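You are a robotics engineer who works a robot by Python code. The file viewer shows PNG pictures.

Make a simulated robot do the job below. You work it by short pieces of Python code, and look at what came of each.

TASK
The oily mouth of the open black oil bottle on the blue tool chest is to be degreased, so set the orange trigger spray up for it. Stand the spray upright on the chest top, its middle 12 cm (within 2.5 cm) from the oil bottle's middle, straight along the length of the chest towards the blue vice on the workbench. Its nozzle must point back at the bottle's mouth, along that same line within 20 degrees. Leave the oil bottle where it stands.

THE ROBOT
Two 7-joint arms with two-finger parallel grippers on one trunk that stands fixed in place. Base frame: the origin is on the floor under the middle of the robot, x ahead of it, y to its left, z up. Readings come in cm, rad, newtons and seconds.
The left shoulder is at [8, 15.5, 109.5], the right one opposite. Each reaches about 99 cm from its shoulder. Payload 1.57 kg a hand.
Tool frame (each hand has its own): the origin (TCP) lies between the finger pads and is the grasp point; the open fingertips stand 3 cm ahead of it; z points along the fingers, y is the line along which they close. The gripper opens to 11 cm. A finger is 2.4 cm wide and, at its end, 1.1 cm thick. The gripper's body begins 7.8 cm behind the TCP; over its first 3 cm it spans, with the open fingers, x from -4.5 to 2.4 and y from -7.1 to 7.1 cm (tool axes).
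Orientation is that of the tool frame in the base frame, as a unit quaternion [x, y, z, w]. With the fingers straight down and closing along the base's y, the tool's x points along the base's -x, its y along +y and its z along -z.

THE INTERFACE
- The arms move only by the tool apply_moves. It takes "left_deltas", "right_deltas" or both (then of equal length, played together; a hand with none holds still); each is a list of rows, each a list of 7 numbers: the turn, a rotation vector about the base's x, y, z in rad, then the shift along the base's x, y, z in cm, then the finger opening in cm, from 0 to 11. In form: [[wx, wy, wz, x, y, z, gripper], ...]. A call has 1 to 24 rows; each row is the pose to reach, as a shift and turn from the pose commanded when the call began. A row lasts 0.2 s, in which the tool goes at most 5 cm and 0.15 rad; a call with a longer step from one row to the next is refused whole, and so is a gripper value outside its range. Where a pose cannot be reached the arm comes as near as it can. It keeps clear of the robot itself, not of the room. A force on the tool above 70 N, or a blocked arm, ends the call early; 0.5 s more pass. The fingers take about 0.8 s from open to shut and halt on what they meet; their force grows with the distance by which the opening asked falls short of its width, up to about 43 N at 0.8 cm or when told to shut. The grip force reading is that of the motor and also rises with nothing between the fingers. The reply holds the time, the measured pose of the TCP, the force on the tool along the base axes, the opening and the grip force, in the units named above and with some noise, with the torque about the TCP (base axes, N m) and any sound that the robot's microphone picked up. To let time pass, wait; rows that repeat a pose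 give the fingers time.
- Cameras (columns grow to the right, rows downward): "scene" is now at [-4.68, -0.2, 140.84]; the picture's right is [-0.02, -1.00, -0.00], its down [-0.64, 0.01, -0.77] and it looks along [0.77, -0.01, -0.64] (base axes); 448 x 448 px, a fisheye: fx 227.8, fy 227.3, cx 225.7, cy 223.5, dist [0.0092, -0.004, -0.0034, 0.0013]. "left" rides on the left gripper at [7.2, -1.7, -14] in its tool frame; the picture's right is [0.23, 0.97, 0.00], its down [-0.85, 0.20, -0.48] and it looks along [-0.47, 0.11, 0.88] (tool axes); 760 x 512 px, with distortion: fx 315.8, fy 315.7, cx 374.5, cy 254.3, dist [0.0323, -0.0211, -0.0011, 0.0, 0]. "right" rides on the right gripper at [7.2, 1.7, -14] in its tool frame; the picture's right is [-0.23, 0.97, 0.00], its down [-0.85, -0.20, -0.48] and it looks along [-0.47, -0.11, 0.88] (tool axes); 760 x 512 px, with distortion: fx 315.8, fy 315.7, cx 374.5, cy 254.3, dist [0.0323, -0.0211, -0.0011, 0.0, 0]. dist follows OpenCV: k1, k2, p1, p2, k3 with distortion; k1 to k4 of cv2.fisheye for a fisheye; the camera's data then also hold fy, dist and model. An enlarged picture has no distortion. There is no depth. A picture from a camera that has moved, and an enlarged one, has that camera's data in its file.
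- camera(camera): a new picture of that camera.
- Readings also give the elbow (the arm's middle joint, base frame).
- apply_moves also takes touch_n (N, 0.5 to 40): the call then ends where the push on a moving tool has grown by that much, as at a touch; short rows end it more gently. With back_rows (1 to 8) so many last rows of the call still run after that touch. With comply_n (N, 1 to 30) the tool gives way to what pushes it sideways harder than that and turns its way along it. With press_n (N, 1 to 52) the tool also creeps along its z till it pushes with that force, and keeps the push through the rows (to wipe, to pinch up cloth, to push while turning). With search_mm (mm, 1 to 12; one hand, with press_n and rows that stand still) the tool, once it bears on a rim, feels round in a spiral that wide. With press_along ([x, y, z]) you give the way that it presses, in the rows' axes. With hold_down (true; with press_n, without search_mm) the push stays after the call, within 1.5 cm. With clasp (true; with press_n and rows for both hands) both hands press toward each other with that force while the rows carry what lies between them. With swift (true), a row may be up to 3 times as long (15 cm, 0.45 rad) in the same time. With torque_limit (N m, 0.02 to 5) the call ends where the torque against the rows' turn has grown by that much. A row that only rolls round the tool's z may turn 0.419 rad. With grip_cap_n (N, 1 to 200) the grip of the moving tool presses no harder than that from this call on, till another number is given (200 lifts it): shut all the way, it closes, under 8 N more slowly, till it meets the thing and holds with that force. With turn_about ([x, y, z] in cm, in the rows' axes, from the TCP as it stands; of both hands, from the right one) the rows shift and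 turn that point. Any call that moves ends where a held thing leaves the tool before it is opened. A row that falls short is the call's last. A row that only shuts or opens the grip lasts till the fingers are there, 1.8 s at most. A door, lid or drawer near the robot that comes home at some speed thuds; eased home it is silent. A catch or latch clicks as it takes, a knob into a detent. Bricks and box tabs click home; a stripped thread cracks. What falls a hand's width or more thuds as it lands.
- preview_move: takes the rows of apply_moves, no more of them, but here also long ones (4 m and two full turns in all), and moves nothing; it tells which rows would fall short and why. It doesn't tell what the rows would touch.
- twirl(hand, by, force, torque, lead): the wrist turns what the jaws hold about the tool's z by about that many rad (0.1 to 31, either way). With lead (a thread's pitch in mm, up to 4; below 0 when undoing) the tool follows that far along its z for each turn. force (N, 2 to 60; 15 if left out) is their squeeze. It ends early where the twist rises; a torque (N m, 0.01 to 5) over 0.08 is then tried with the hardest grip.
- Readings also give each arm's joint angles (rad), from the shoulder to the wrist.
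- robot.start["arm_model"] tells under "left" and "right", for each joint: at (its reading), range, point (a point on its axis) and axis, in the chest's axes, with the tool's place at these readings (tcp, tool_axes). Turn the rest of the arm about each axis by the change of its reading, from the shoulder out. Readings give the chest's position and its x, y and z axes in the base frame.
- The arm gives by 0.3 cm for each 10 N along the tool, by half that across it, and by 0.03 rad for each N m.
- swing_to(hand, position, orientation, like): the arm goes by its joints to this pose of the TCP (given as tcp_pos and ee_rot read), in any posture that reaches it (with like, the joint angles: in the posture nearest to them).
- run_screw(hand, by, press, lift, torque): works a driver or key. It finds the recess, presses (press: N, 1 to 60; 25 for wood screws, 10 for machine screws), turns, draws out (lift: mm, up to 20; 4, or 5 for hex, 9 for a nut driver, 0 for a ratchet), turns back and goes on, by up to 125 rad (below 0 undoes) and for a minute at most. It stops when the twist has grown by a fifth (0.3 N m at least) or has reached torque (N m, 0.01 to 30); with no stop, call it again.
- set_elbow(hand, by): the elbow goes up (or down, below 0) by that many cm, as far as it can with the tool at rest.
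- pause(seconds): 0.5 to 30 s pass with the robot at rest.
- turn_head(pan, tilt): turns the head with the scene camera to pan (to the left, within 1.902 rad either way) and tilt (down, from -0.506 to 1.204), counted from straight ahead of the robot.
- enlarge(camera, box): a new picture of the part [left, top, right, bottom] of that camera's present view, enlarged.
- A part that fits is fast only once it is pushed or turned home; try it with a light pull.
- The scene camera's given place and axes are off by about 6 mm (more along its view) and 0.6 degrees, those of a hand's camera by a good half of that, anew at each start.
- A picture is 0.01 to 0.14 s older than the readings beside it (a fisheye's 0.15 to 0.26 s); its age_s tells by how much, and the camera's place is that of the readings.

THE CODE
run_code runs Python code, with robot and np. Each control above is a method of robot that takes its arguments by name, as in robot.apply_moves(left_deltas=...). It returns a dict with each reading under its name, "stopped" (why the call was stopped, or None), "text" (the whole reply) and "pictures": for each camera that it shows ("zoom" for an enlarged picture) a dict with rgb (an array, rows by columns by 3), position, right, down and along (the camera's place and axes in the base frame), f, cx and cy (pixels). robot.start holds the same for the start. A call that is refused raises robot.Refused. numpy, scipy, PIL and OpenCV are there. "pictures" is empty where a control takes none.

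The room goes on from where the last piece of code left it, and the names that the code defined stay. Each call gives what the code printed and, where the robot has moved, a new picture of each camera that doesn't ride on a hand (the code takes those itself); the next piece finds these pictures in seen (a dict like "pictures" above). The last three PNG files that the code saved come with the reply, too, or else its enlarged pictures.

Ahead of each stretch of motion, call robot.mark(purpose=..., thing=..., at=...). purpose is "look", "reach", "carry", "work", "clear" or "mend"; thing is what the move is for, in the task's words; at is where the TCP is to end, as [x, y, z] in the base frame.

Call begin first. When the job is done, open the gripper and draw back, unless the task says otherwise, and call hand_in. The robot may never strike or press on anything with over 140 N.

Request:
begin()

```text
The code runs in /workdir/runs/start0.
clock: 0.0
left_tcp_pos: [49.64, 12.78, 128.59]
left_ee_rot: [0.0, 1.0, 0.0, 0.0]
left_force: [-0.5, -0.2, -0.6]
left_torque: [-0.02, 0.02, 0.02]
left_grip_width: 11.02
left_gripper_force: 0.1
left_joint angles: [-0.173, 0.098, 0.061, 1.471, -0.162, 1.607, 0.23]
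left_elbow: [15.65, 19.96, 147.77]
right_tcp_pos: [42.75, -28.34, 125.68]
right_ee_rot: [0.0, 1.0, 0.001, -0.001]
right_force: [0.0, -0.7, -0.6]
right_torque: [0.01, -0.01, 0.0]
right_grip_width: 11.0
right_gripper_force: 0.1
right_joint angles: [0.12, -0.098, -0.054, 1.703, -0.162, 1.506, -0.168]
right_elbow: [8.0, -22.27, 148.21]
chest position: [8.36, -0.08, 109.5]
chest axes: [[1.0, 0.0, -0.0023], [0.0, 1.0, 0.0003], [0.0023, -0.0003, 1.0]]
head pan, tilt: [-0.017, 0.688]
at 0 s; pictures: scene
```

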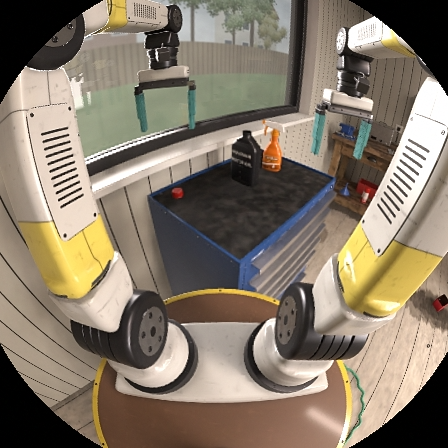

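```python
from PIL import Image
import cv2
print(robot.start.keys())
p=robot.start['pictures']['scene']
print({k:v for k,v in p.items() if k!='rgb'})
print(robot.start['arm_model'])
z1=robot.enlarge(camera='scene',box=[130,90,390,350])
z2=robot.enlarge(camera='scene',box=[215,110,305,200])
z3=robot.enlarge(camera='scene',box=[300,95,420,215])
for z in (z1,z2,z3):
    print({k:v for k,v in z['pictures']['zoom'].items() if k!='rgb'}, z['pictures']['zoom']['rgb'].shape)
```

```text
dict_keys(['stopped', 'text', 'clock', 'left_tcp_pos', 'left_ee_rot', 'left_force', 'left_torque', 'left_grip_width', 'left_gripper_force', 'left_joint angles', 'left_elbow', 'right_tcp_pos', 'right_ee_rot', 'right_force', 'right_torque', 'right_grip_width', 'right_gripper_force', 'right_joint angles', 'right_elbow', 'chest position', 'chest axes', 'head pan, tilt', 'pictures', 'arm_model'])
{'position': array([ -4.68,  -0.2 , 140.84]), 'right': array([-1.820e-02, -9.998e-01, -2.000e-04]), 'down': array([-0.6369,  0.0117, -0.7709]), 'along': array([ 0.7707, -0.0139, -0.637 ]), 'f': 227.8, 'cx': 225.7, 'cy': 223.5, 'fy': 227.3, 'dist': array([ 0.0092, -0.004 , -0.0034,  0.0013]), 'model': 'fisheye', 'age_s': 0.245}
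{'left': {'at': [-0.17349, 0.09774, 0.06021, 1.47131, -0.16197, 1.60832, 0.23021], 'range': [[-2.25147, 2.25147], [-1.46608, 2.05949], [-2.56563, 2.56563], [0.03491, 2.56563], [-2.86234, 2.86234], [-2.00713, 2.00713], [-3.00197, 3.00197]], 'point': [[-0.22, 13.13, -14.78], [-0.26, 15.53, 0.03], [0.85, 17.2, 11.62], [7.15, 20.17, 38.45], [17.97, 18.27, 42.71], [40.98, 12.87, 43.68], [41.0, 12.87, 36.68]], 'axis': [[-0.0023, 0.1596, 0.9872], [0.1729, 0.9724, -0.1568], [-0.0938, -0.1422, -0.9854], [0.2317, 0.9595, -0.1605], [-0.9728, 0.228, -0.0411], [0.2282, 0.9736, 0.0006], [-0.0037, 0.0003, 1.0]], 'slides': [False, False, False, False, False, False, False], 'tcp': [41.07, 12.87, 19.38], 'tool_axes': [[-1.0, 0.0, -0.0037], [0.0, 1.0, -0.0003], [0.0037, -0.0003, -1.0]]}, 'right': {'at': [0.12078, -0.09704, -0.05428, 1.70379, -0.16284, 1.50604, -0.16685], 'range': [[-2.25147, 2.25147], [-1.46608, 2.05949], [-2.56563, 2.56563], [0.03491, 2.56563], [-2.86234, 2.86234], [-2.00713, 2.00713], [-3.00197, 3.00197]], 'point': [[-0.22, -13.09, -14.77], [-0.26, -15.47, 0.03], [-1.41, -17.2, 11.62], [-0.34, -21.95, 38.91], [10.74, -24.45, 42.02], [34.02, -28.36, 40.58], [34.04, -28.37, 33.58]], 'axis': [[0.0023, 0.159, -0.9873], [0.12, 0.9801, 0.1582], [-0.0984, -0.1468, 0.9843], [0.1735, 0.9714, 0.1622], [0.9843, -0.1656, -0.061], [0.166, 0.9861, 0.0004], [0.0037, -0.0002, -1.0]], 'slides': [False, False, False, False, False, False, False], 'tcp': [34.11, -28.37, 16.28], 'tool_axes': [[-1.0, 0.0, -0.0037], [0.0, 1.0, -0.0002], [0.0037, -0.0002, -1.0]]}}
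{'position': array([ -4.68,  -0.2 , 140.84]), 'right': array([-1.820e-02, -9.998e-01, -2.000e-04]), 'down': array([-0.6369,  0.0117, -0.7709]), 'along': array([ 0.7707, -0.0139, -0.637 ]), 'f': 276.0, 'cx': 151.7, 'cy': 232.0, 'age_s': 0.245} (448, 448, 3)
{'position': array([ -4.68,  -0.2 , 140.84]), 'right': array([-1.820e-02, -9.998e-01, -2.000e-04]), 'down': array([-0.6369,  0.0117, -0.7709]), 'along': array([ 0.7707, -0.0139, -0.637 ]), 'f': 961.4, 'cx': 57.6, 'cy': 547.6, 'age_s': 0.245} (448, 448, 3)
{'position': array([ -4.68,  -0.2 , 140.84]), 'right': array([-1.820e-02, -9.998e-01, -2.000e-04]), 'down': array([-0.6369,  0.0117, -0.7709]), 'along': array([ 0.7707, -0.0139, -0.637 ]), 'f': 439.3, 'cx': -148.8, 'cy': 430.0, 'age_s': 0.245} (448, 448, 3)
at 0 s; pictures: 002_zoom.png, 003_zoom.png, 004_zoom.png
```

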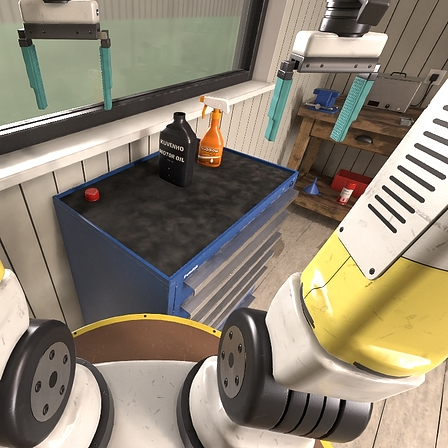

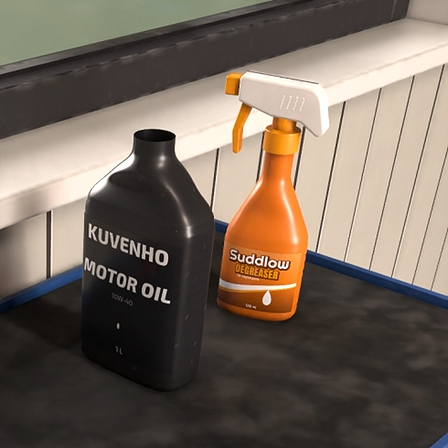

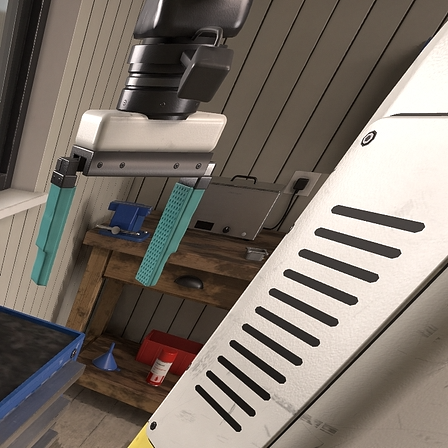

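```python
cl=robot.camera(camera='left')['pictures']['left']
cr=robot.camera(camera='right')['pictures']['right']
for c in (cl,cr): print({k:v for k,v in c.items() if k!='rgb'})
Image.fromarray(cl['rgb']).save('l0.png');Image.fromarray(cr['rgb']).save('r0.png')
```

```text
{'position': array([ 42.46,  11.29, 142.74]), 'right': array([-0.2277,  0.9737,  0.0021]), 'down': array([0.8558, 0.1991, 0.4775]), 'along': array([ 0.4645,  0.1106, -0.8786]), 'f': 315.8, 'cx': 374.5, 'cy': 254.3, 'fy': 315.7, 'dist': array([ 0.0323, -0.0211, -0.0011,  0.    ,  0.    ]), 'model': 'radial', 'age_s': 0.02}
{'position': array([ 35.6 , -26.78, 139.53]), 'right': array([2.272e-01, 9.739e-01, 1.000e-04]), 'down': array([ 0.8558, -0.1996,  0.4772]), 'along': array([ 0.4648, -0.1083, -0.8788]), 'f': 315.8, 'cx': 374.5, 'cy': 254.3, 'fy': 315.7, 'dist': array([ 0.0323, -0.0211, -0.0011,  0.    ,  0.    ]), 'model': 'radial', 'age_s': 0.015}
at 0 s; pictures: l0.png, r0.png
```

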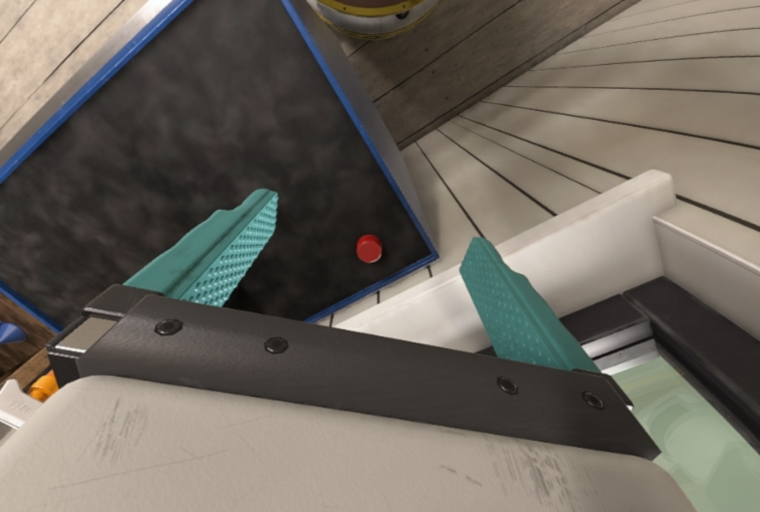

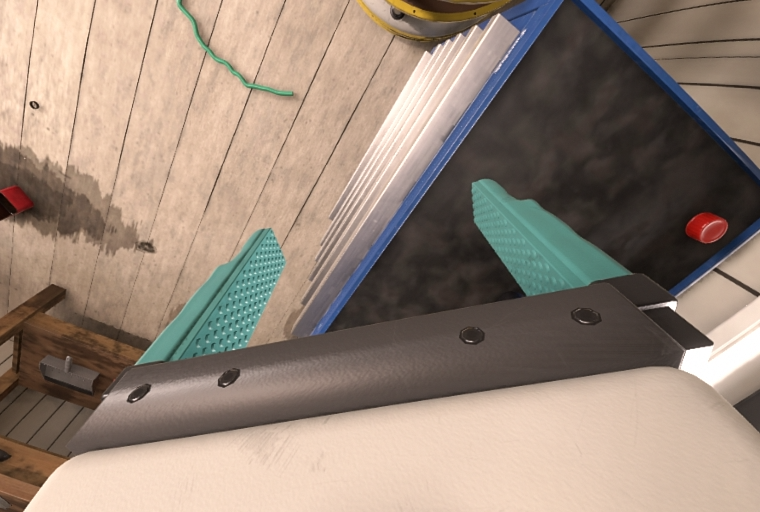

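```python
def ray(c,u,v):
    fy=c.get('fy',c['f'])
    K=np.array([[c['f'],0,c['cx']],[0,fy,c['cy']],[0,0,1.]])
    pt=np.array([[[u,v]]],float)
    m=c.get('model')
    if m=='fisheye': x,y=cv2.fisheye.undistortPoints(pt,K,np.array(c['dist']))[0,0]
    elif m=='radial': x,y=cv2.undistortPoints(pt,K,np.array(c['dist']))[0,0]
    else: x,y=(u-c['cx'])/c['f'],(v-c['cy'])/fy
    d=x*np.array(c['right'])+y*np.array(c['down'])+np.array(c['along'])
    return np.array(c['position'],float),d/np.linalg.norm(d)
def proj(c,P):
    P=np.atleast_2d(np.array(P,float))-c['position']
    R=np.array([c['right'],c['down'],c['along']])
    Q=P@R.T
    fy=c.get('fy',c['f'])
    K=np.array([[c['f'],0,c['cx']],[0,fy,c['cy']],[0,0,1.]])
    m=c.get('model')
    if m=='fisheye': return cv2.fisheye.projectPoints(Q[None],np.zeros(3),np.zeros(3),K,np.array(c['dist']))[0].reshape(-1,2)
    return cv2.projectPoints(Q,np.zeros(3),np.zeros(3),K,np.array(c['dist']) if m=='radial' else None)[0].reshape(-1,2)
def tri(rs):
    A=np.zeros((3,3));b=np.zeros(3)
    for o,d in rs:
        M=np.eye(3)-np.outer(d,d);A+=M;b+=M@o
    P=np.linalg.solve(A,b)
    return P,[round(float(np.linalg.norm(np.cross(P-o,d))),2) for o,d in rs]
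def onz(c,u,v,z):
    o,d=ray(c,u,v);return o+d*(z-o[2])/d[2]
def zoom(cam,box): return robot.enlarge(camera=cam,box=box)['pictures']['zoom']
def save(c,name,s=2,grid=True,pts=None):
    im=cv2.resize(c['rgb'],None,fx=s,fy=s,interpolation=cv2.INTER_CUBIC).copy()
    if grid:
        for x in range(0,c['rgb'].shape[1],50):
            cv2.line(im,(int((x+.5)*s),0),(int((x+.5)*s),10),(255,255,0),1);cv2.putText(im,str(x),(x*s+2,22),0,.4,(255,255,0))
        for y in range(0,c['rgb'].shape[0],50):
            cv2.line(im,(0,int((y+.5)*s)),(10,int((y+.5)*s)),(255,255,0),1);cv2.putText(im,str(y),(12,y*s+4),0,.4,(255,255,0))
    if pts is not None:
        for q in proj(c,pts):
            cv2.circle(im,(int(round((q[0]+.5)*s)),int(round((q[1]+.5)*s))),1,(0,255,0),-1)
    Image.fromarray(im).save(name)
sc=robot.start['pictures']['scene']
zA=zoom('scene',[135,160,215,240])
zB=zoom('scene',[200,220,280,300])
zC=zoom('scene',[270,130,350,210])
save(zA,'a.png');save(zB,'b.png');save(zC,'c.png')
print(tri([ray(sc,177.5,191),ray(cl,369,250),ray(cr,711,231)]))
print(tri([ray(sc,149,196.5),ray(cl,438,257)]))
```

```text
(array([65.16620447, 15.8439592 , 98.31095009]), [0.3, 0.2, 0.47])
(array([64.83310839, 27.25951055, 96.89179774]), [0.17, 0.17])
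at 0 s; pictures: a.png, b.png, c.png
```

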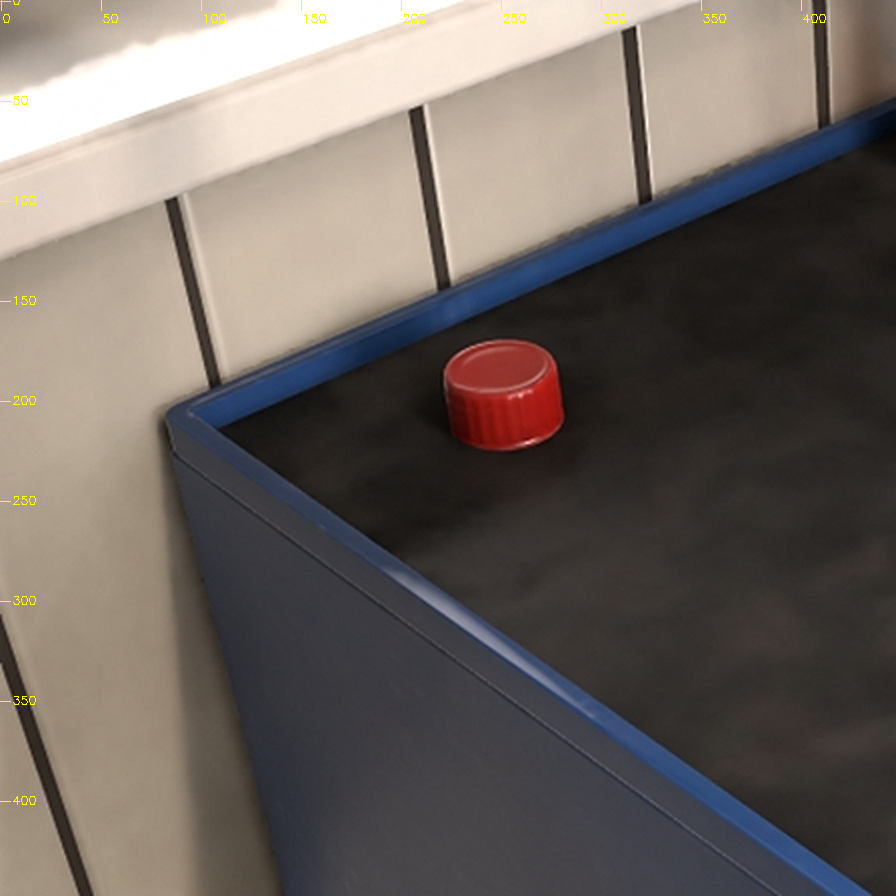

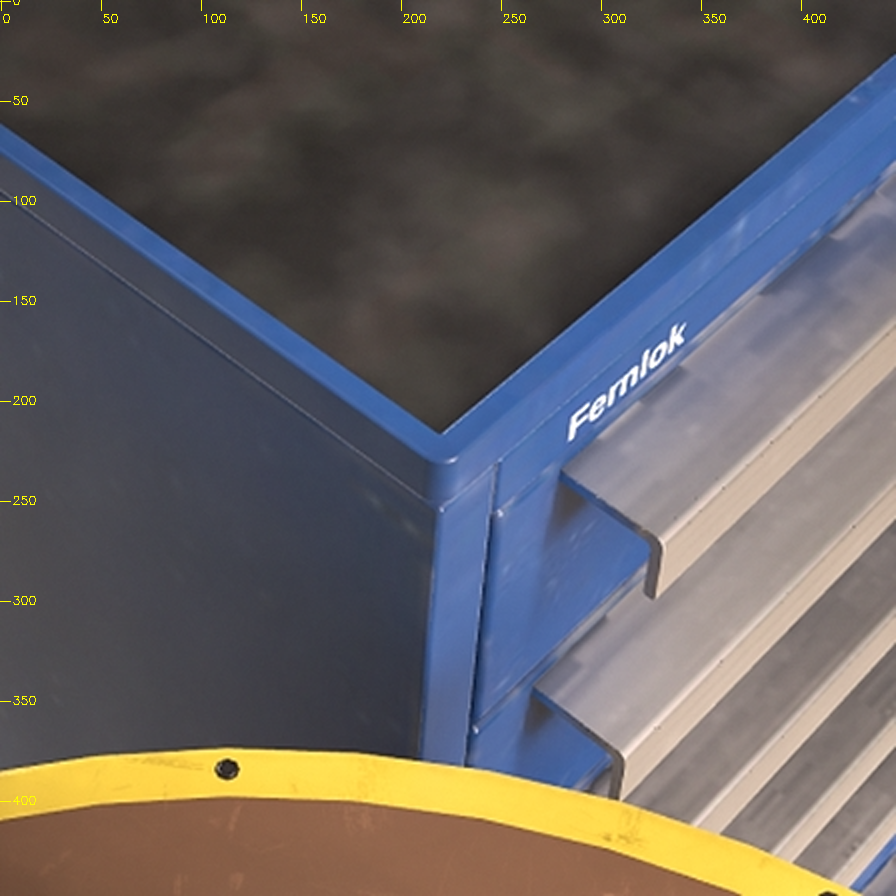

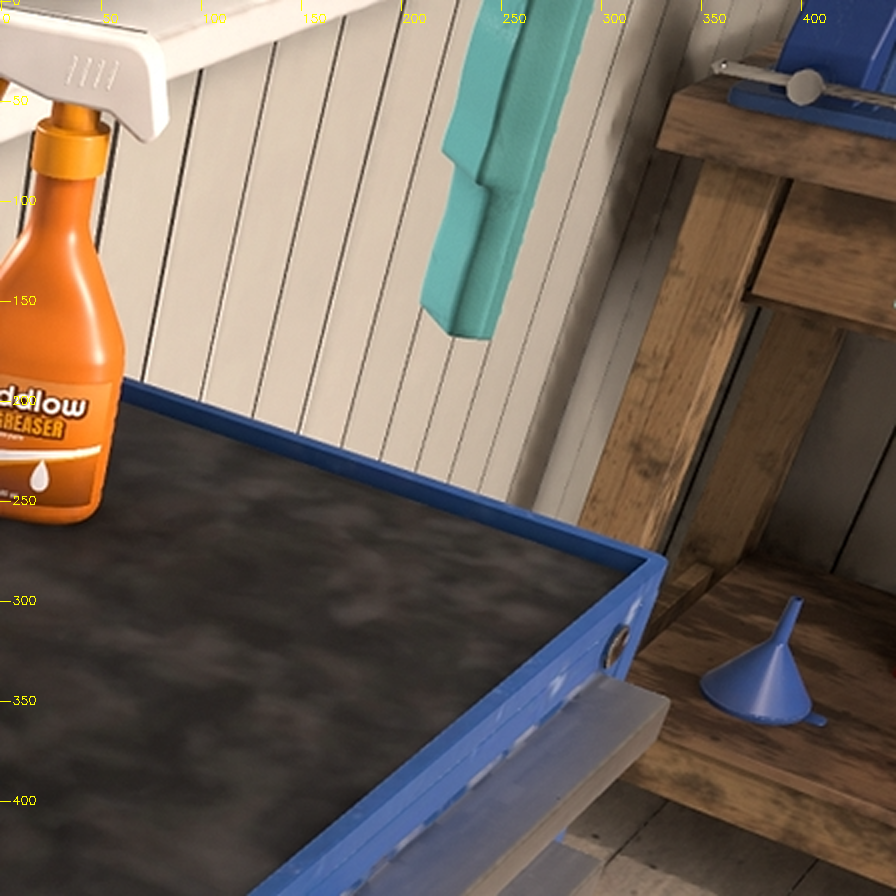

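```python
for z in (96.5,97,97.5):
    A=onz(zA,83,205,z);B=onz(zB,221,231,z);C=onz(zC,333,280,z)
    print(z,A.round(1),B.round(1),C.round(1),np.linalg.norm(A-B),np.linalg.norm(C-B),np.degrees(np.arctan2(*(C-B)[1::-1])),np.degrees(np.arctan2(*(A-B)[1::-1])))
zl=zoom('left',[335,195,455,285]); zr=zoom('right',[640,160,760,270])
save(zl,'a.png',1.0 and 2);save(zr,'b.png',2)
zS=zoom('scene',[238,113,302,177]);save(zS,'c.png')
print(zl['rgb'].shape,zr['rgb'].shape)
```

```text
96.5 [66.3 28.3 96.5] [33.  -4.6 96.5] [ 80.3 -52.   96.5] 46.771798227297374 66.93459177575262 -45.06805564192559 44.68750269292936
97 [65.5 27.9 97. ] [32.6 -4.6 97. ] [ 79.3 -51.4  97. ] 46.2443760551357 66.1798038666891 -45.06805564192558 44.687502692929364
97.5 [64.7 27.6 97.5] [32.2 -4.5 97.5] [ 78.4 -50.8  97.5] 45.716953882974046 65.42501595762559 -45.06805564192558 44.68750269292935
(511, 760, 3) (511, 760, 3)
at 0 s; pictures: a.png, b.png, c.png
```

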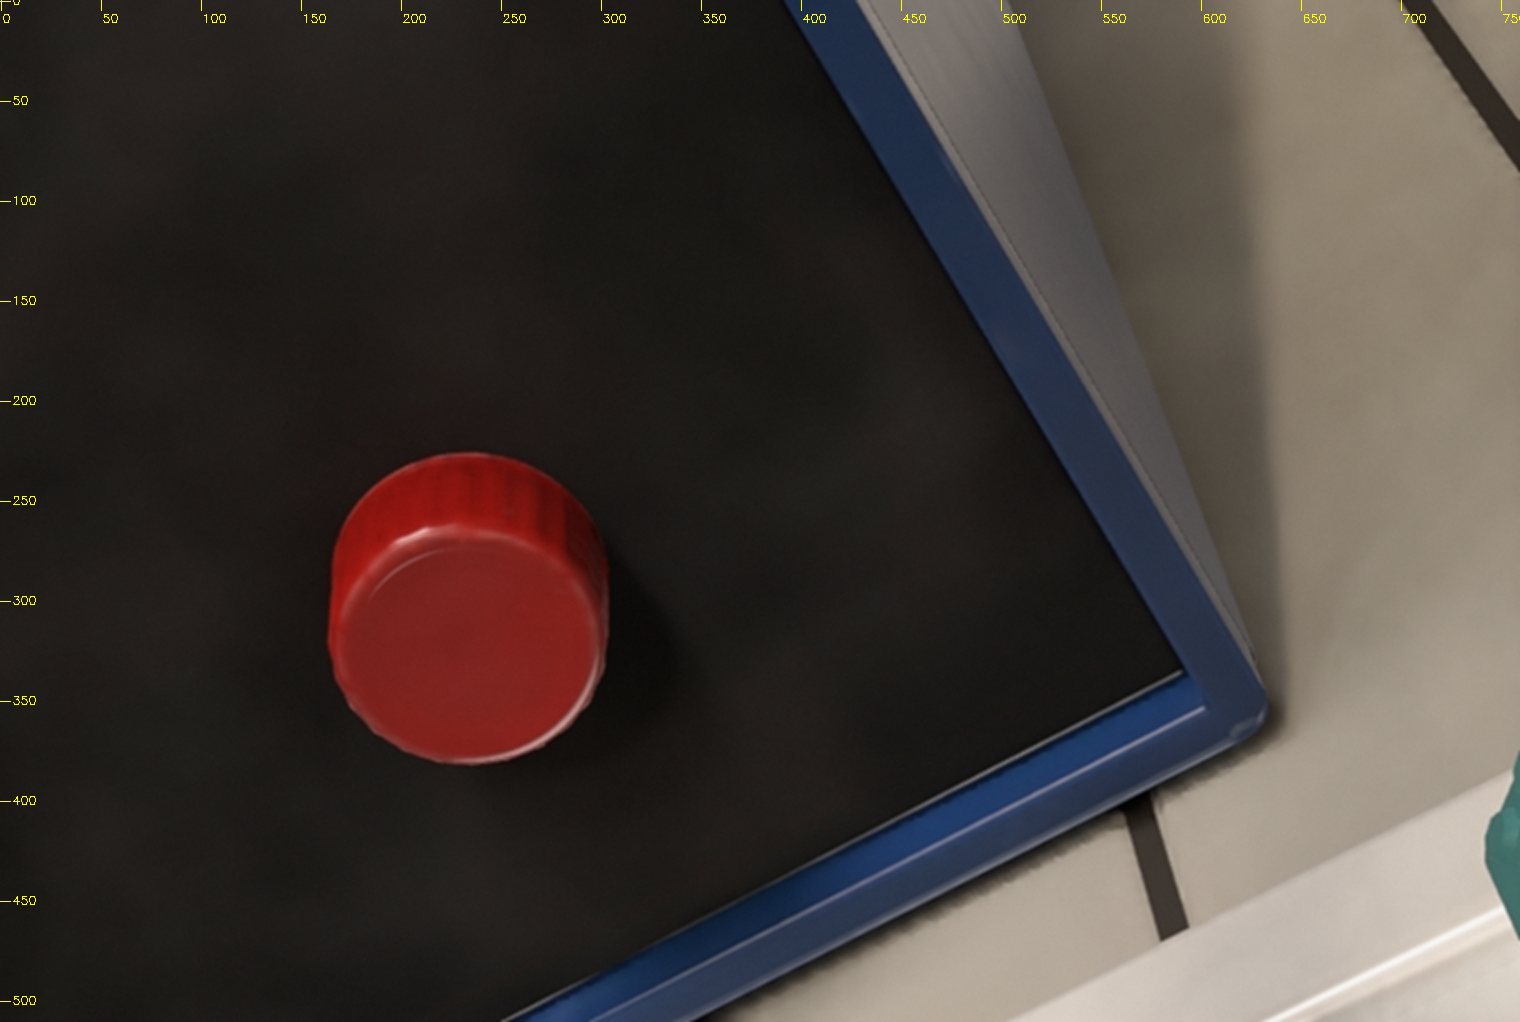

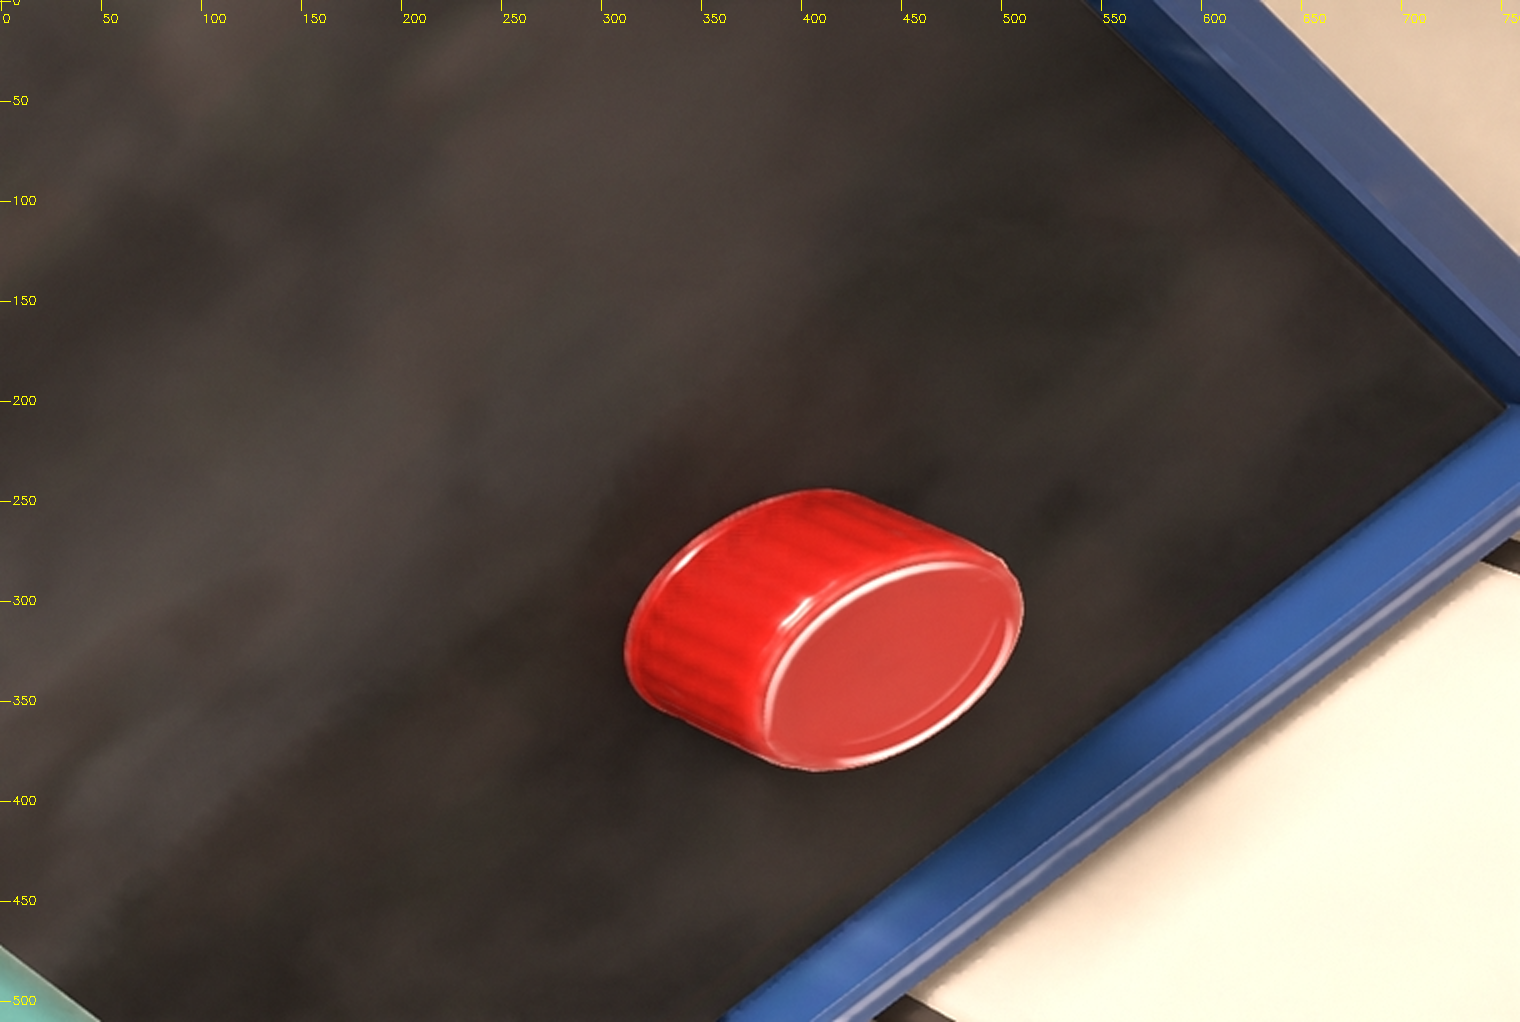

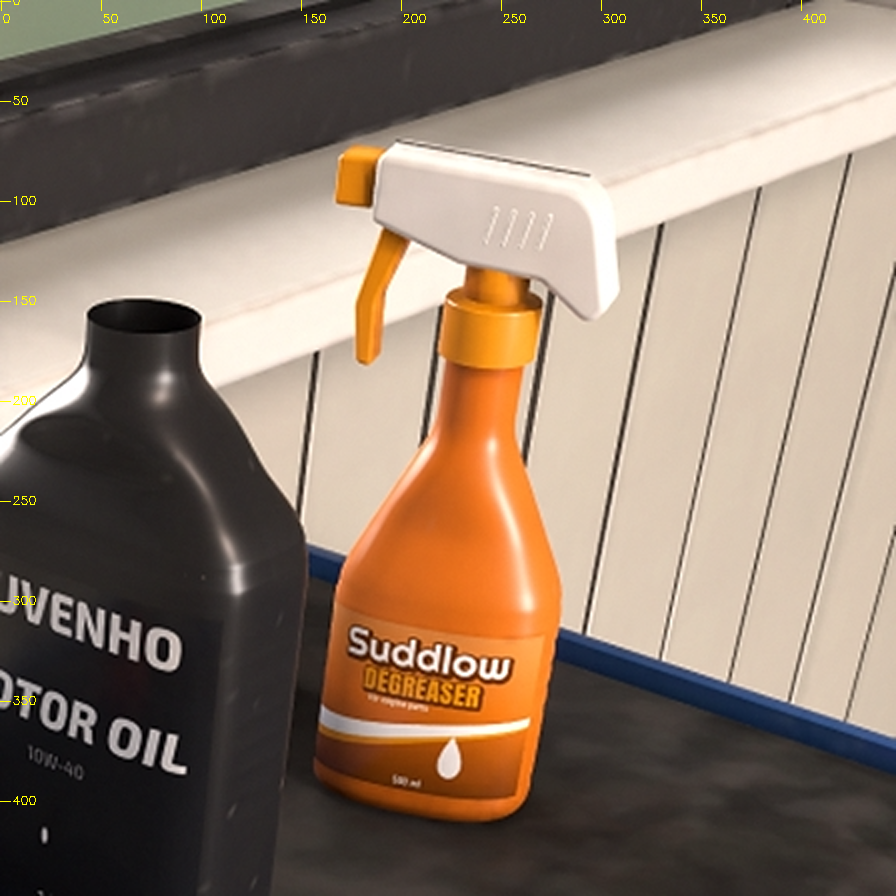

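```python
print(tri([ray(zA,249.5,183),ray(zl,234,323),ray(zr,445,331)]))
print(tri([ray(zl,234,323),ray(zr,445,331)]))
print('inner top corner',tri([ray(zA,94,206.5),ray(zl,602,354)]))
print('inner bottom corner', [ (z,onz(zr,753,204,z).round(1)) for z in (95,95.5,96,96.5)])
zO=zoom('scene',[215,124,283,192]);save(zO,'a.png')
zl2=zoom('left',[0,340,130,450]);save(zl2,'b.png')
for z in (95.5,96,96.5):
    print(z,'spray bottom',onz(zS,160,390,z).round(1),onz(zS,200,405,z).round(1),onz(zS,245,411,z).round(1),onz(zS,262,402,z).round(1))
```

```text
(array([65.22024959, 15.96024277, 98.55204676]), [0.24, 0.34, 0.53])
(array([65.33980563, 16.04075714, 98.17312024]), [0.41, 0.41])
inner top corner (array([64.82511949, 26.83026201, 97.27261025]), [0.12, 0.12])
inner bottom corner [(95, array([64.5, 27.6, 95. ])), (95.5, array([64.2, 27. , 95.5])), (96, array([63.8, 26.3, 96. ])), (96.5, array([63.5, 25.7, 96.5]))]
95.5 spray bottom [ 90.3 -19.1  95.5] [ 87.7 -21.8  95.5] [ 86.6 -25.1  95.5] [ 88.1 -26.7  95.5]
96 spray bottom [ 89.3 -18.9  96. ] [ 86.6 -21.6  96. ] [ 85.6 -24.8  96. ] [ 87.1 -26.4  96. ]
96.5 spray bottom [ 88.2 -18.7  96.5] [ 85.6 -21.3  96.5] [ 84.6 -24.5  96.5] [ 86.  -26.1  96.5]
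at 0 s; pictures: a.png, b.png
```

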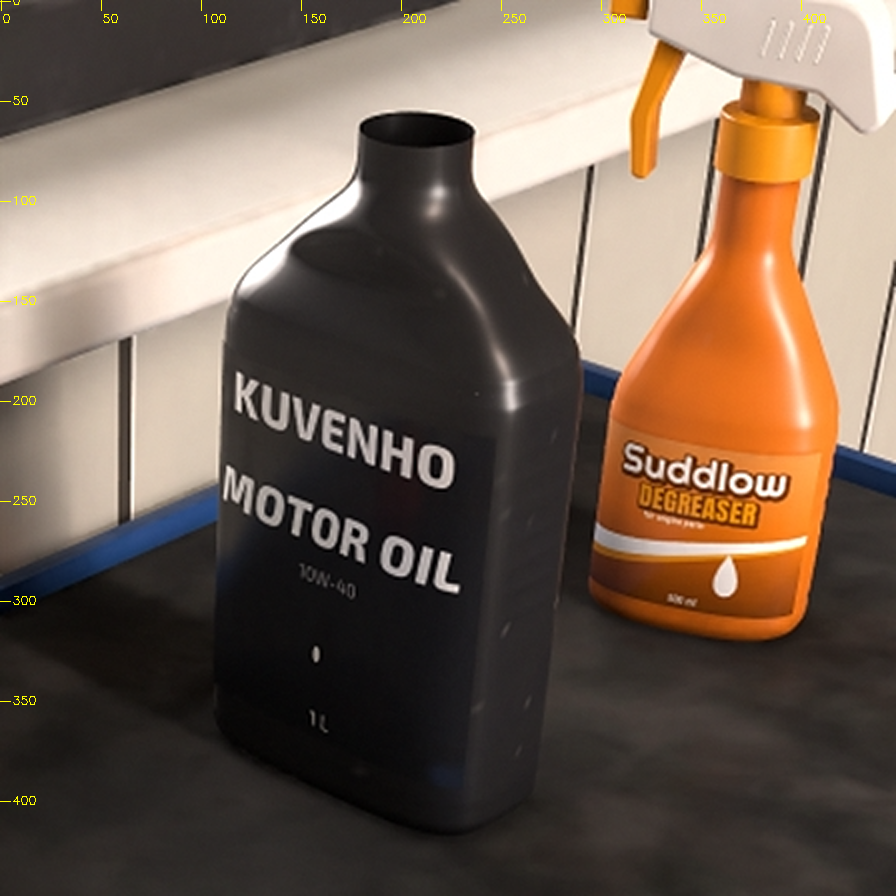

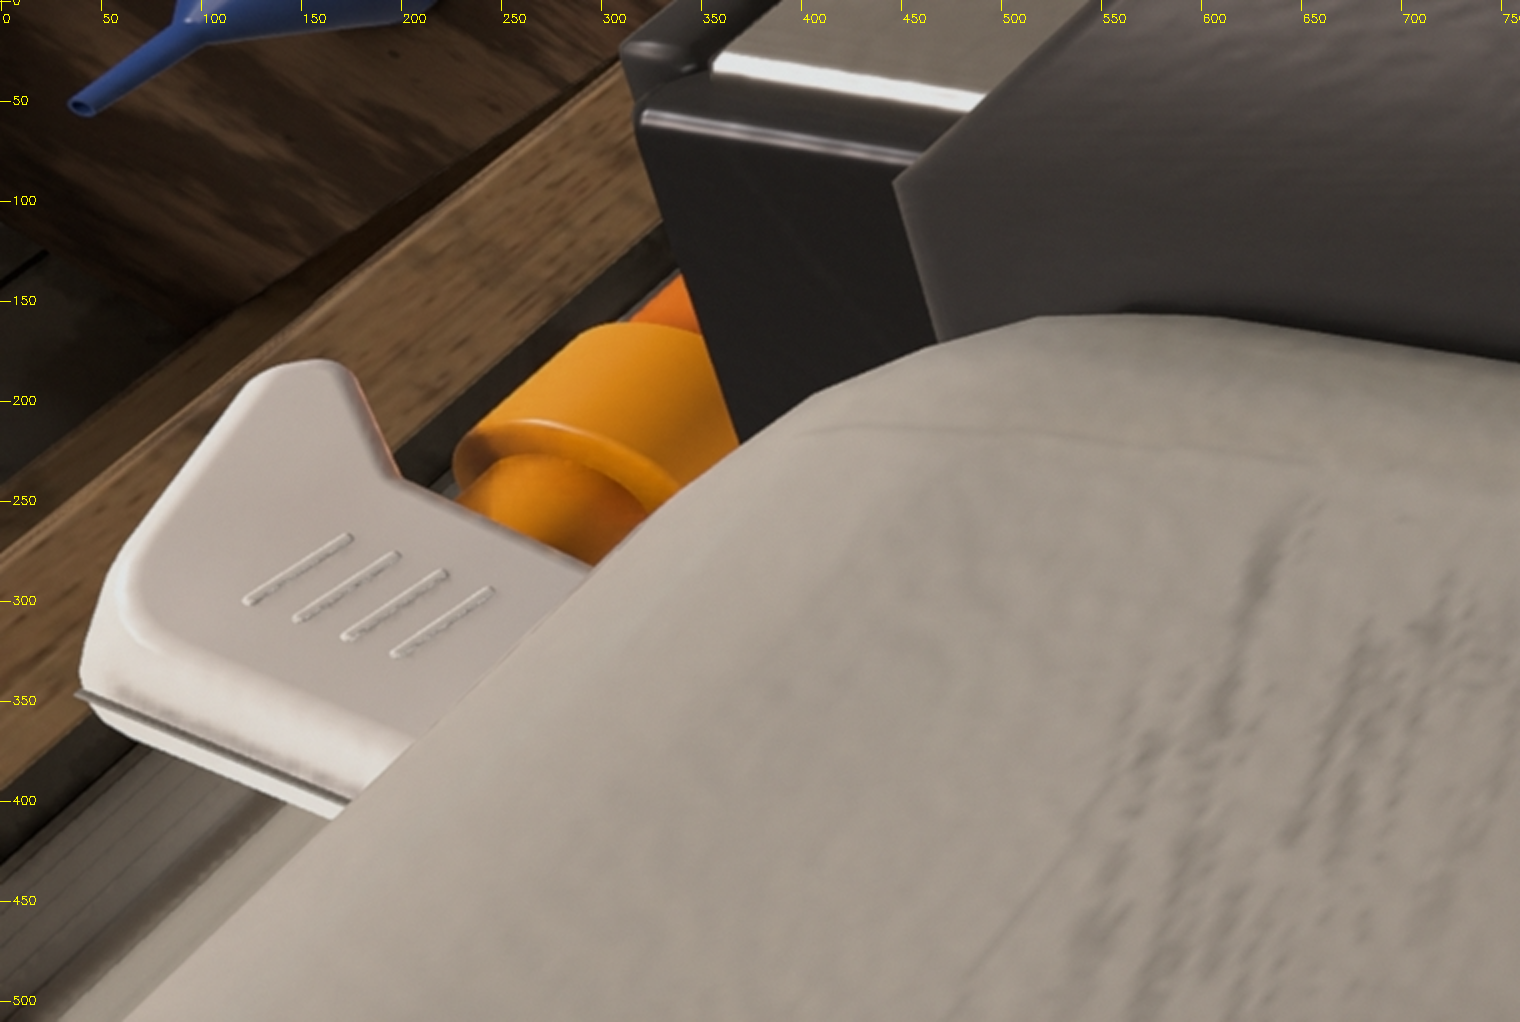

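```python
a=[(248.5,103.5),(257.5,105),(266.5,106),(275.5,107),(242.5,121.5),(251.5,123),(260,124.5),(269,125.5)]
b=[(197,327),(172,318),(148,309),(123,300),(245,294),(222,286),(198,277),(175,268)]
for p,q in zip(a,b):
    P,e=tri([ray(zS,*p),ray(zl2,*q)]);print(P.round(2),e)
P,e=tri([ray(zS,294.5,87.5),ray(zl2,37,346)]);print('seam rear',P,e)
for z in (P[2],):
    s1=onz(zl2,37,346,z);s2=onz(zl2,174,401,z);print(s1,s2,np.degrees(np.arctan2(*(s2-s1)[1::-1])))
    s1=onz(zS,294.5,87.5,z);s2=onz(zS,198,70,z);print(s1,s2,np.degrees(np.arctan2(*(s2-s1)[1::-1])))
for z in (96,):
    for q in [(108,367),(125,383),(160,399),(195,412),(222,416.5),(250,410),(265,395)]:
        print(q,onz(zO,*q,z).round(1))
o,d=ray(zO,208,64)
for z in (116,117,118,119,120):print(z,onz(zO,208,64,z).round(1), np.linalg.norm(onz(zO,179,64,z)-onz(zO,237.5,65,z)))
```

```text
[ 86.61 -22.21 117.68] [0.36, 0.36]
[ 86.34 -22.75 117.67] [0.37, 0.37]
[ 86.09 -23.28 117.66] [0.37, 0.37]
[ 85.81 -23.81 117.67] [0.37, 0.37]
[ 86.76 -22.02 116.54] [0.37, 0.37]
[ 86.58 -22.59 116.5 ] [0.38, 0.38]
[ 86.28 -23.1  116.5 ] [0.4, 0.4]
[ 86.04 -23.64 116.49] [0.39, 0.39]
seam rear [ 86.45196005 -25.02498555 118.72335683] [0.41, 0.41]
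[ 87.15963075 -25.76715986 118.72335683] [ 88.95726859 -22.92072109 118.72335683] 57.72598103771229
[ 84.9558833  -24.44354141 118.72335683] [ 89.44706752 -19.03561033 118.72335683] 50.29101153330531
(108, 367) [78.8 -4.  96. ]
(125, 383) [76.5 -5.1 96. ]
(160, 399) [74.3 -7.4 96. ]
(195, 412) [72.5 -9.6 96. ]
(222, 416.5) [ 71.9 -11.3  96. ]
(250, 410) [ 72.7 -13.3  96. ]
(265, 395) [ 74.7 -14.5  96. ]
116 [ 80.   -9.9 116. ] 3.5724227840132383
117 [ 76.6  -9.5 117. ] 3.428605441661659
118 [ 73.1  -9.1 118. ] 3.2847880993100773
119 [ 69.7  -8.7 119. ] 3.1409707569584997
120 [ 66.3  -8.3 120. ] 2.9971534146069185
at 0 s; pictures: none, as the robot has not moved
```

```python
def onplane(c,u,v,P0,n):
    o,d=ray(c,u,v);return o+d*np.dot(np.array(P0)-o,n)/np.dot(d,n)
o,d=ray(zS,245.5,167)
ax=o+d*(87.9-o[0])/d[0];print(ax)
for ang in (55,62):
    e=np.array([np.cos(np.radians(ang)),np.sin(np.radians(ang)),0]);n=np.cross(e,[0,0,1])
    print(ang)
    for nm,q in dict(trig_tip_in=(189,180),trig_tip_out=(179,180),trig_knee_in=(192,146),trig_top_in=(205,121),nozzle=(169,88),tail_bot=(297,159),tail_rear=(309,140),tail_in=(272,140),seamf=(198,70),seamr=(294.5,87.5),collar_top=(247,151),collar_bot=(244,176),neck_bot=(237.5,214),shoulder=(224,295),bottom=(211,393)).items():
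        P=onplane(zS,*q,ax,n);print('  ',nm,round(np.dot(P-ax,e),2),round(P[2],2))
def width(c,p,q,P):
    o,d1=ray(c,*p);o,d2=ray(c,*q);return np.linalg.norm(P-o)*np.arccos(d1@d2)
print('collar',width(zS,(221,165),(270,168),ax),'neck',width(zS,(220.5,195),(260,198),ax),width(zS,(218,212),(258,215),ax))
g1=zoom('scene',[300,45,400,165]);g2=zoom('scene',[115,20,215,140]);save(g1,'a.png');save(g2,'b.png')
zN=zoom('scene',[258,116,292,150]);save(zN,'c.png')
```

```text
[ 87.9        -22.74881766 112.97281323]
55
   trig_tip_in 4.03 111.42
   trig_tip_out 4.79 111.29
   trig_knee_in 4.1 113.69
   trig_top_in 3.36 115.43
   nozzle 6.28 117.12
   tail_bot -3.51 114.07
   tail_rear -4.11 115.37
   tail_in -1.58 114.97
   seamf 4.31 118.51
   seamr -2.56 118.36
   collar_top 0.06 114.01
   collar_bot 0.02 112.38
   neck_bot 0.09 109.8
   shoulder 0.25 103.97
   bottom 0.18 96.32
62
   trig_tip_in 3.85 111.57
   trig_tip_out 4.57 111.47
   trig_knee_in 3.92 113.83
   trig_top_in 3.22 115.54
   nozzle 5.99 117.31
   tail_bot -3.39 113.95
   tail_rear -3.97 115.23
   tail_in -1.53 114.92
   seamf 4.12 118.63
   seamr -2.47 118.28
   collar_top 0.05 114.01
   collar_bot 0.01 112.38
   neck_bot 0.09 109.8
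   shoulder 0.24 103.99
   bottom 0.17 96.33
collar 3.2937634772026434 neck 2.6837145693466162 2.7296380859297567
at 0 s; pictures: a.png, b.png, c.png
```

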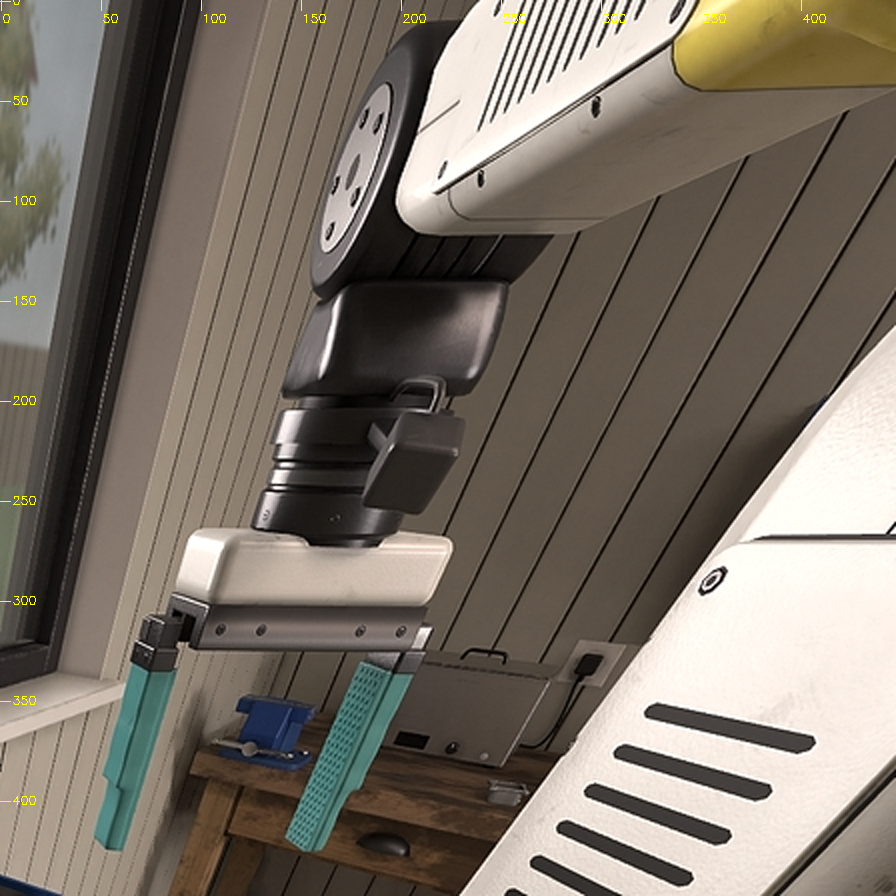

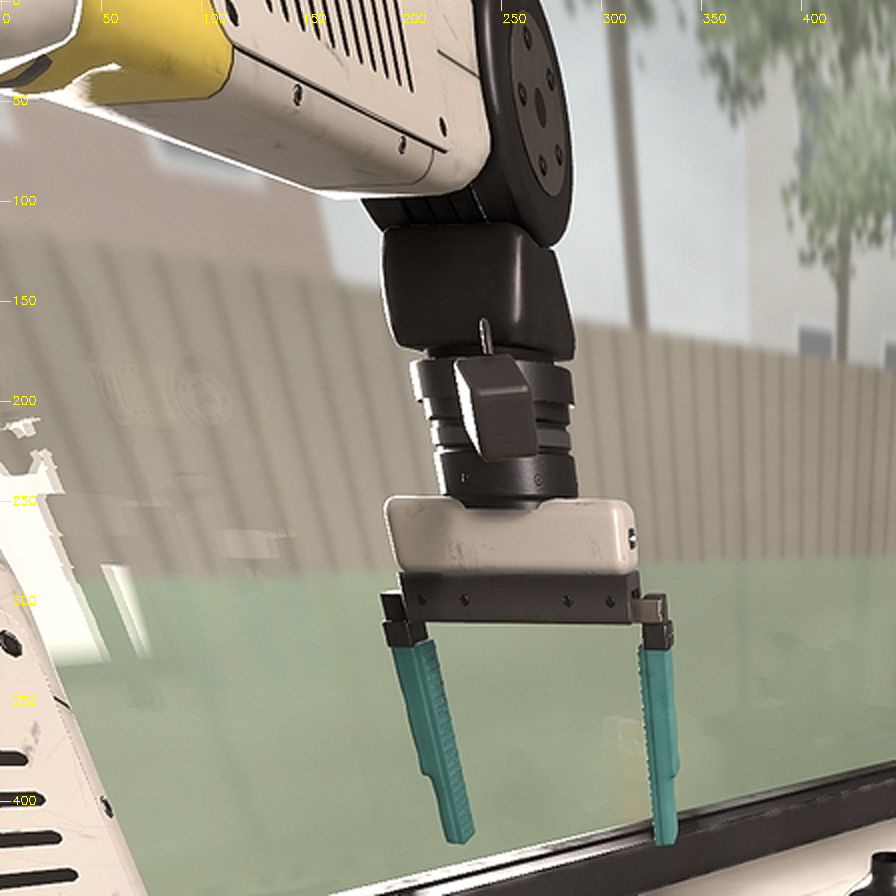

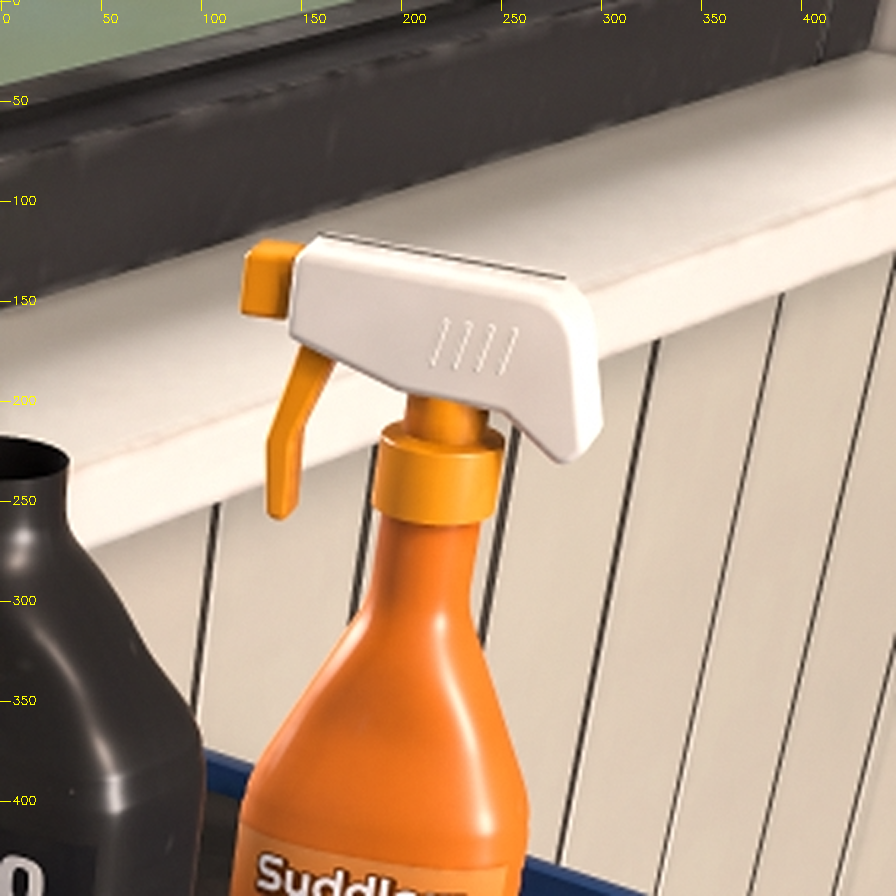

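```python
from scipy.spatial.transform import Rotation as Rot, Slerp
def toolR(yaw,pitch):
    y,p=np.radians(yaw),np.radians(pitch)
    z=np.array([np.cos(y)*np.cos(p),np.sin(y)*np.cos(p),-np.sin(p)])
    yy=np.array([-np.sin(y),np.cos(y),0]);x=np.cross(yy,z)
    return Rot.from_matrix(np.array([x,yy,z]).T)
cmdP=np.array(robot.start['right_tcp_pos'],float);cmdR=Rot.from_quat(robot.start['right_ee_rot'])
def rows(poses):
    return [[*map(float,(R*cmdR.inv()).as_rotvec()),*map(float,np.array(P)-cmdP),float(g)] for P,R,g in poses]
S=np.array([87.9,-22.75,111.]);T=np.array([85.1,-17.9,111.])
for pitch in (17,):
  for y0,y1 in ((-10,70),(-15,65),(-5,75)):
    R0=toolR(y0,pitch);z=R0.as_matrix()[:,2]
    ps=[(S-20*z,R0,5),(S-z,R0,5)]
    for t in np.linspace(0,1,9)[1:]:
        R=toolR(y0+(y1-y0)*t,pitch);ps.append((S+(T-S)*t-R.as_matrix()[:,2]+[0,0,1.5],R,5))
    r=robot.preview_move(right_deltas=rows(ps));print(pitch,y0,y1,r['text'])
print(r.keys())
```

```text
17 -10 70 every row is in reach
17 -15 65 every row is in reach
17 -5 75 right hand would fall short: row 10 (row 10: the arm is stretched; short by 0.2 cm and 0.07 rad; no clear posture reaches the last pose from here; it does with the tool turned by [-0.035, -0.14, -0.506] rad about the base axes)
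dict_keys(['stopped', 'text', 'right hand would fall short', 'pictures'])
at 0 s; pictures: scene
```

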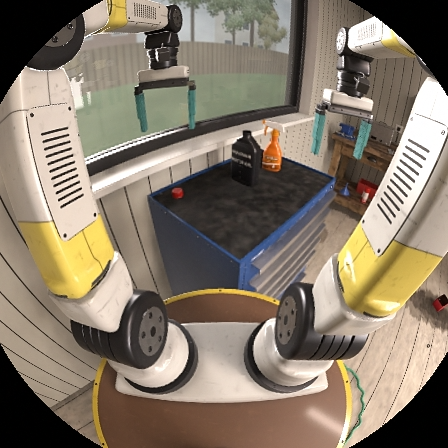

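```python
def ease(n):
    t=np.arange(1,n+1)/n;return t*t*(3-2*t)
def go(poses,**kw):
    global cmdP,cmdR,last
    last=robot.apply_moves(right_deltas=rows(poses),**kw)
    if not last['stopped']:
        cmdP=np.array(poses[-1][0],float);cmdR=poses[-1][1]
    print('\n'.join(l for l in last['text'].split('\n') if not l.startswith('left')))
    return last
def line(P,R,g0,g1,n):
    sl=Slerp([0,1],Rot.concatenate([cmdR,R]))
    return [(cmdP+(np.array(P)-cmdP)*t,sl(t),g0+(g1-g0)*t) for t in ease(n)]
R0=toolR(-11,18);z0=R0.as_matrix()[:,2]
P1=S-17*z0
ps=line(P1,R0,11,6,14)
print(P1,robot.preview_move(right_deltas=rows(ps))['text'])
robot.mark(purpose='reach',thing='orange trigger spray',at=[float(v) for v in (S-z0)])
go(ps)
h1=robot.camera(camera='right')['pictures']['right'];save(h1,'h1.png')
```

```text
[ 72.0290902  -19.66500765 116.2532889 ] every row is in reach
clock: 4.2
right_tcp_pos: [71.88, -19.67, 116.3]
right_ee_rot: [0.076, 0.805, -0.057, 0.585]
right_force: [0.1, -0.4, 0.2]
right_torque: [-0.02, 0.03, -0.01]
right_grip_width: 6.03
right_gripper_force: 0.1
right_joint angles: [0.133, 0.276, 0.225, 2.115, -2.56, 0.625, 2.515]
right_elbow: [22.39, -22.49, 145.52]
right joints allow a turn about the tool's z of: [2.269, -5.934]
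chest position: [8.41, -0.06, 109.5]
chest axes: [[1.0, 0.0, -0.0028], [0.0, 1.0, 0.0001], [0.0028, -0.0001, 1.0]]
head pan, tilt: [-0.017, 0.688]
at 4 s; pictures: scene, h1.png
```

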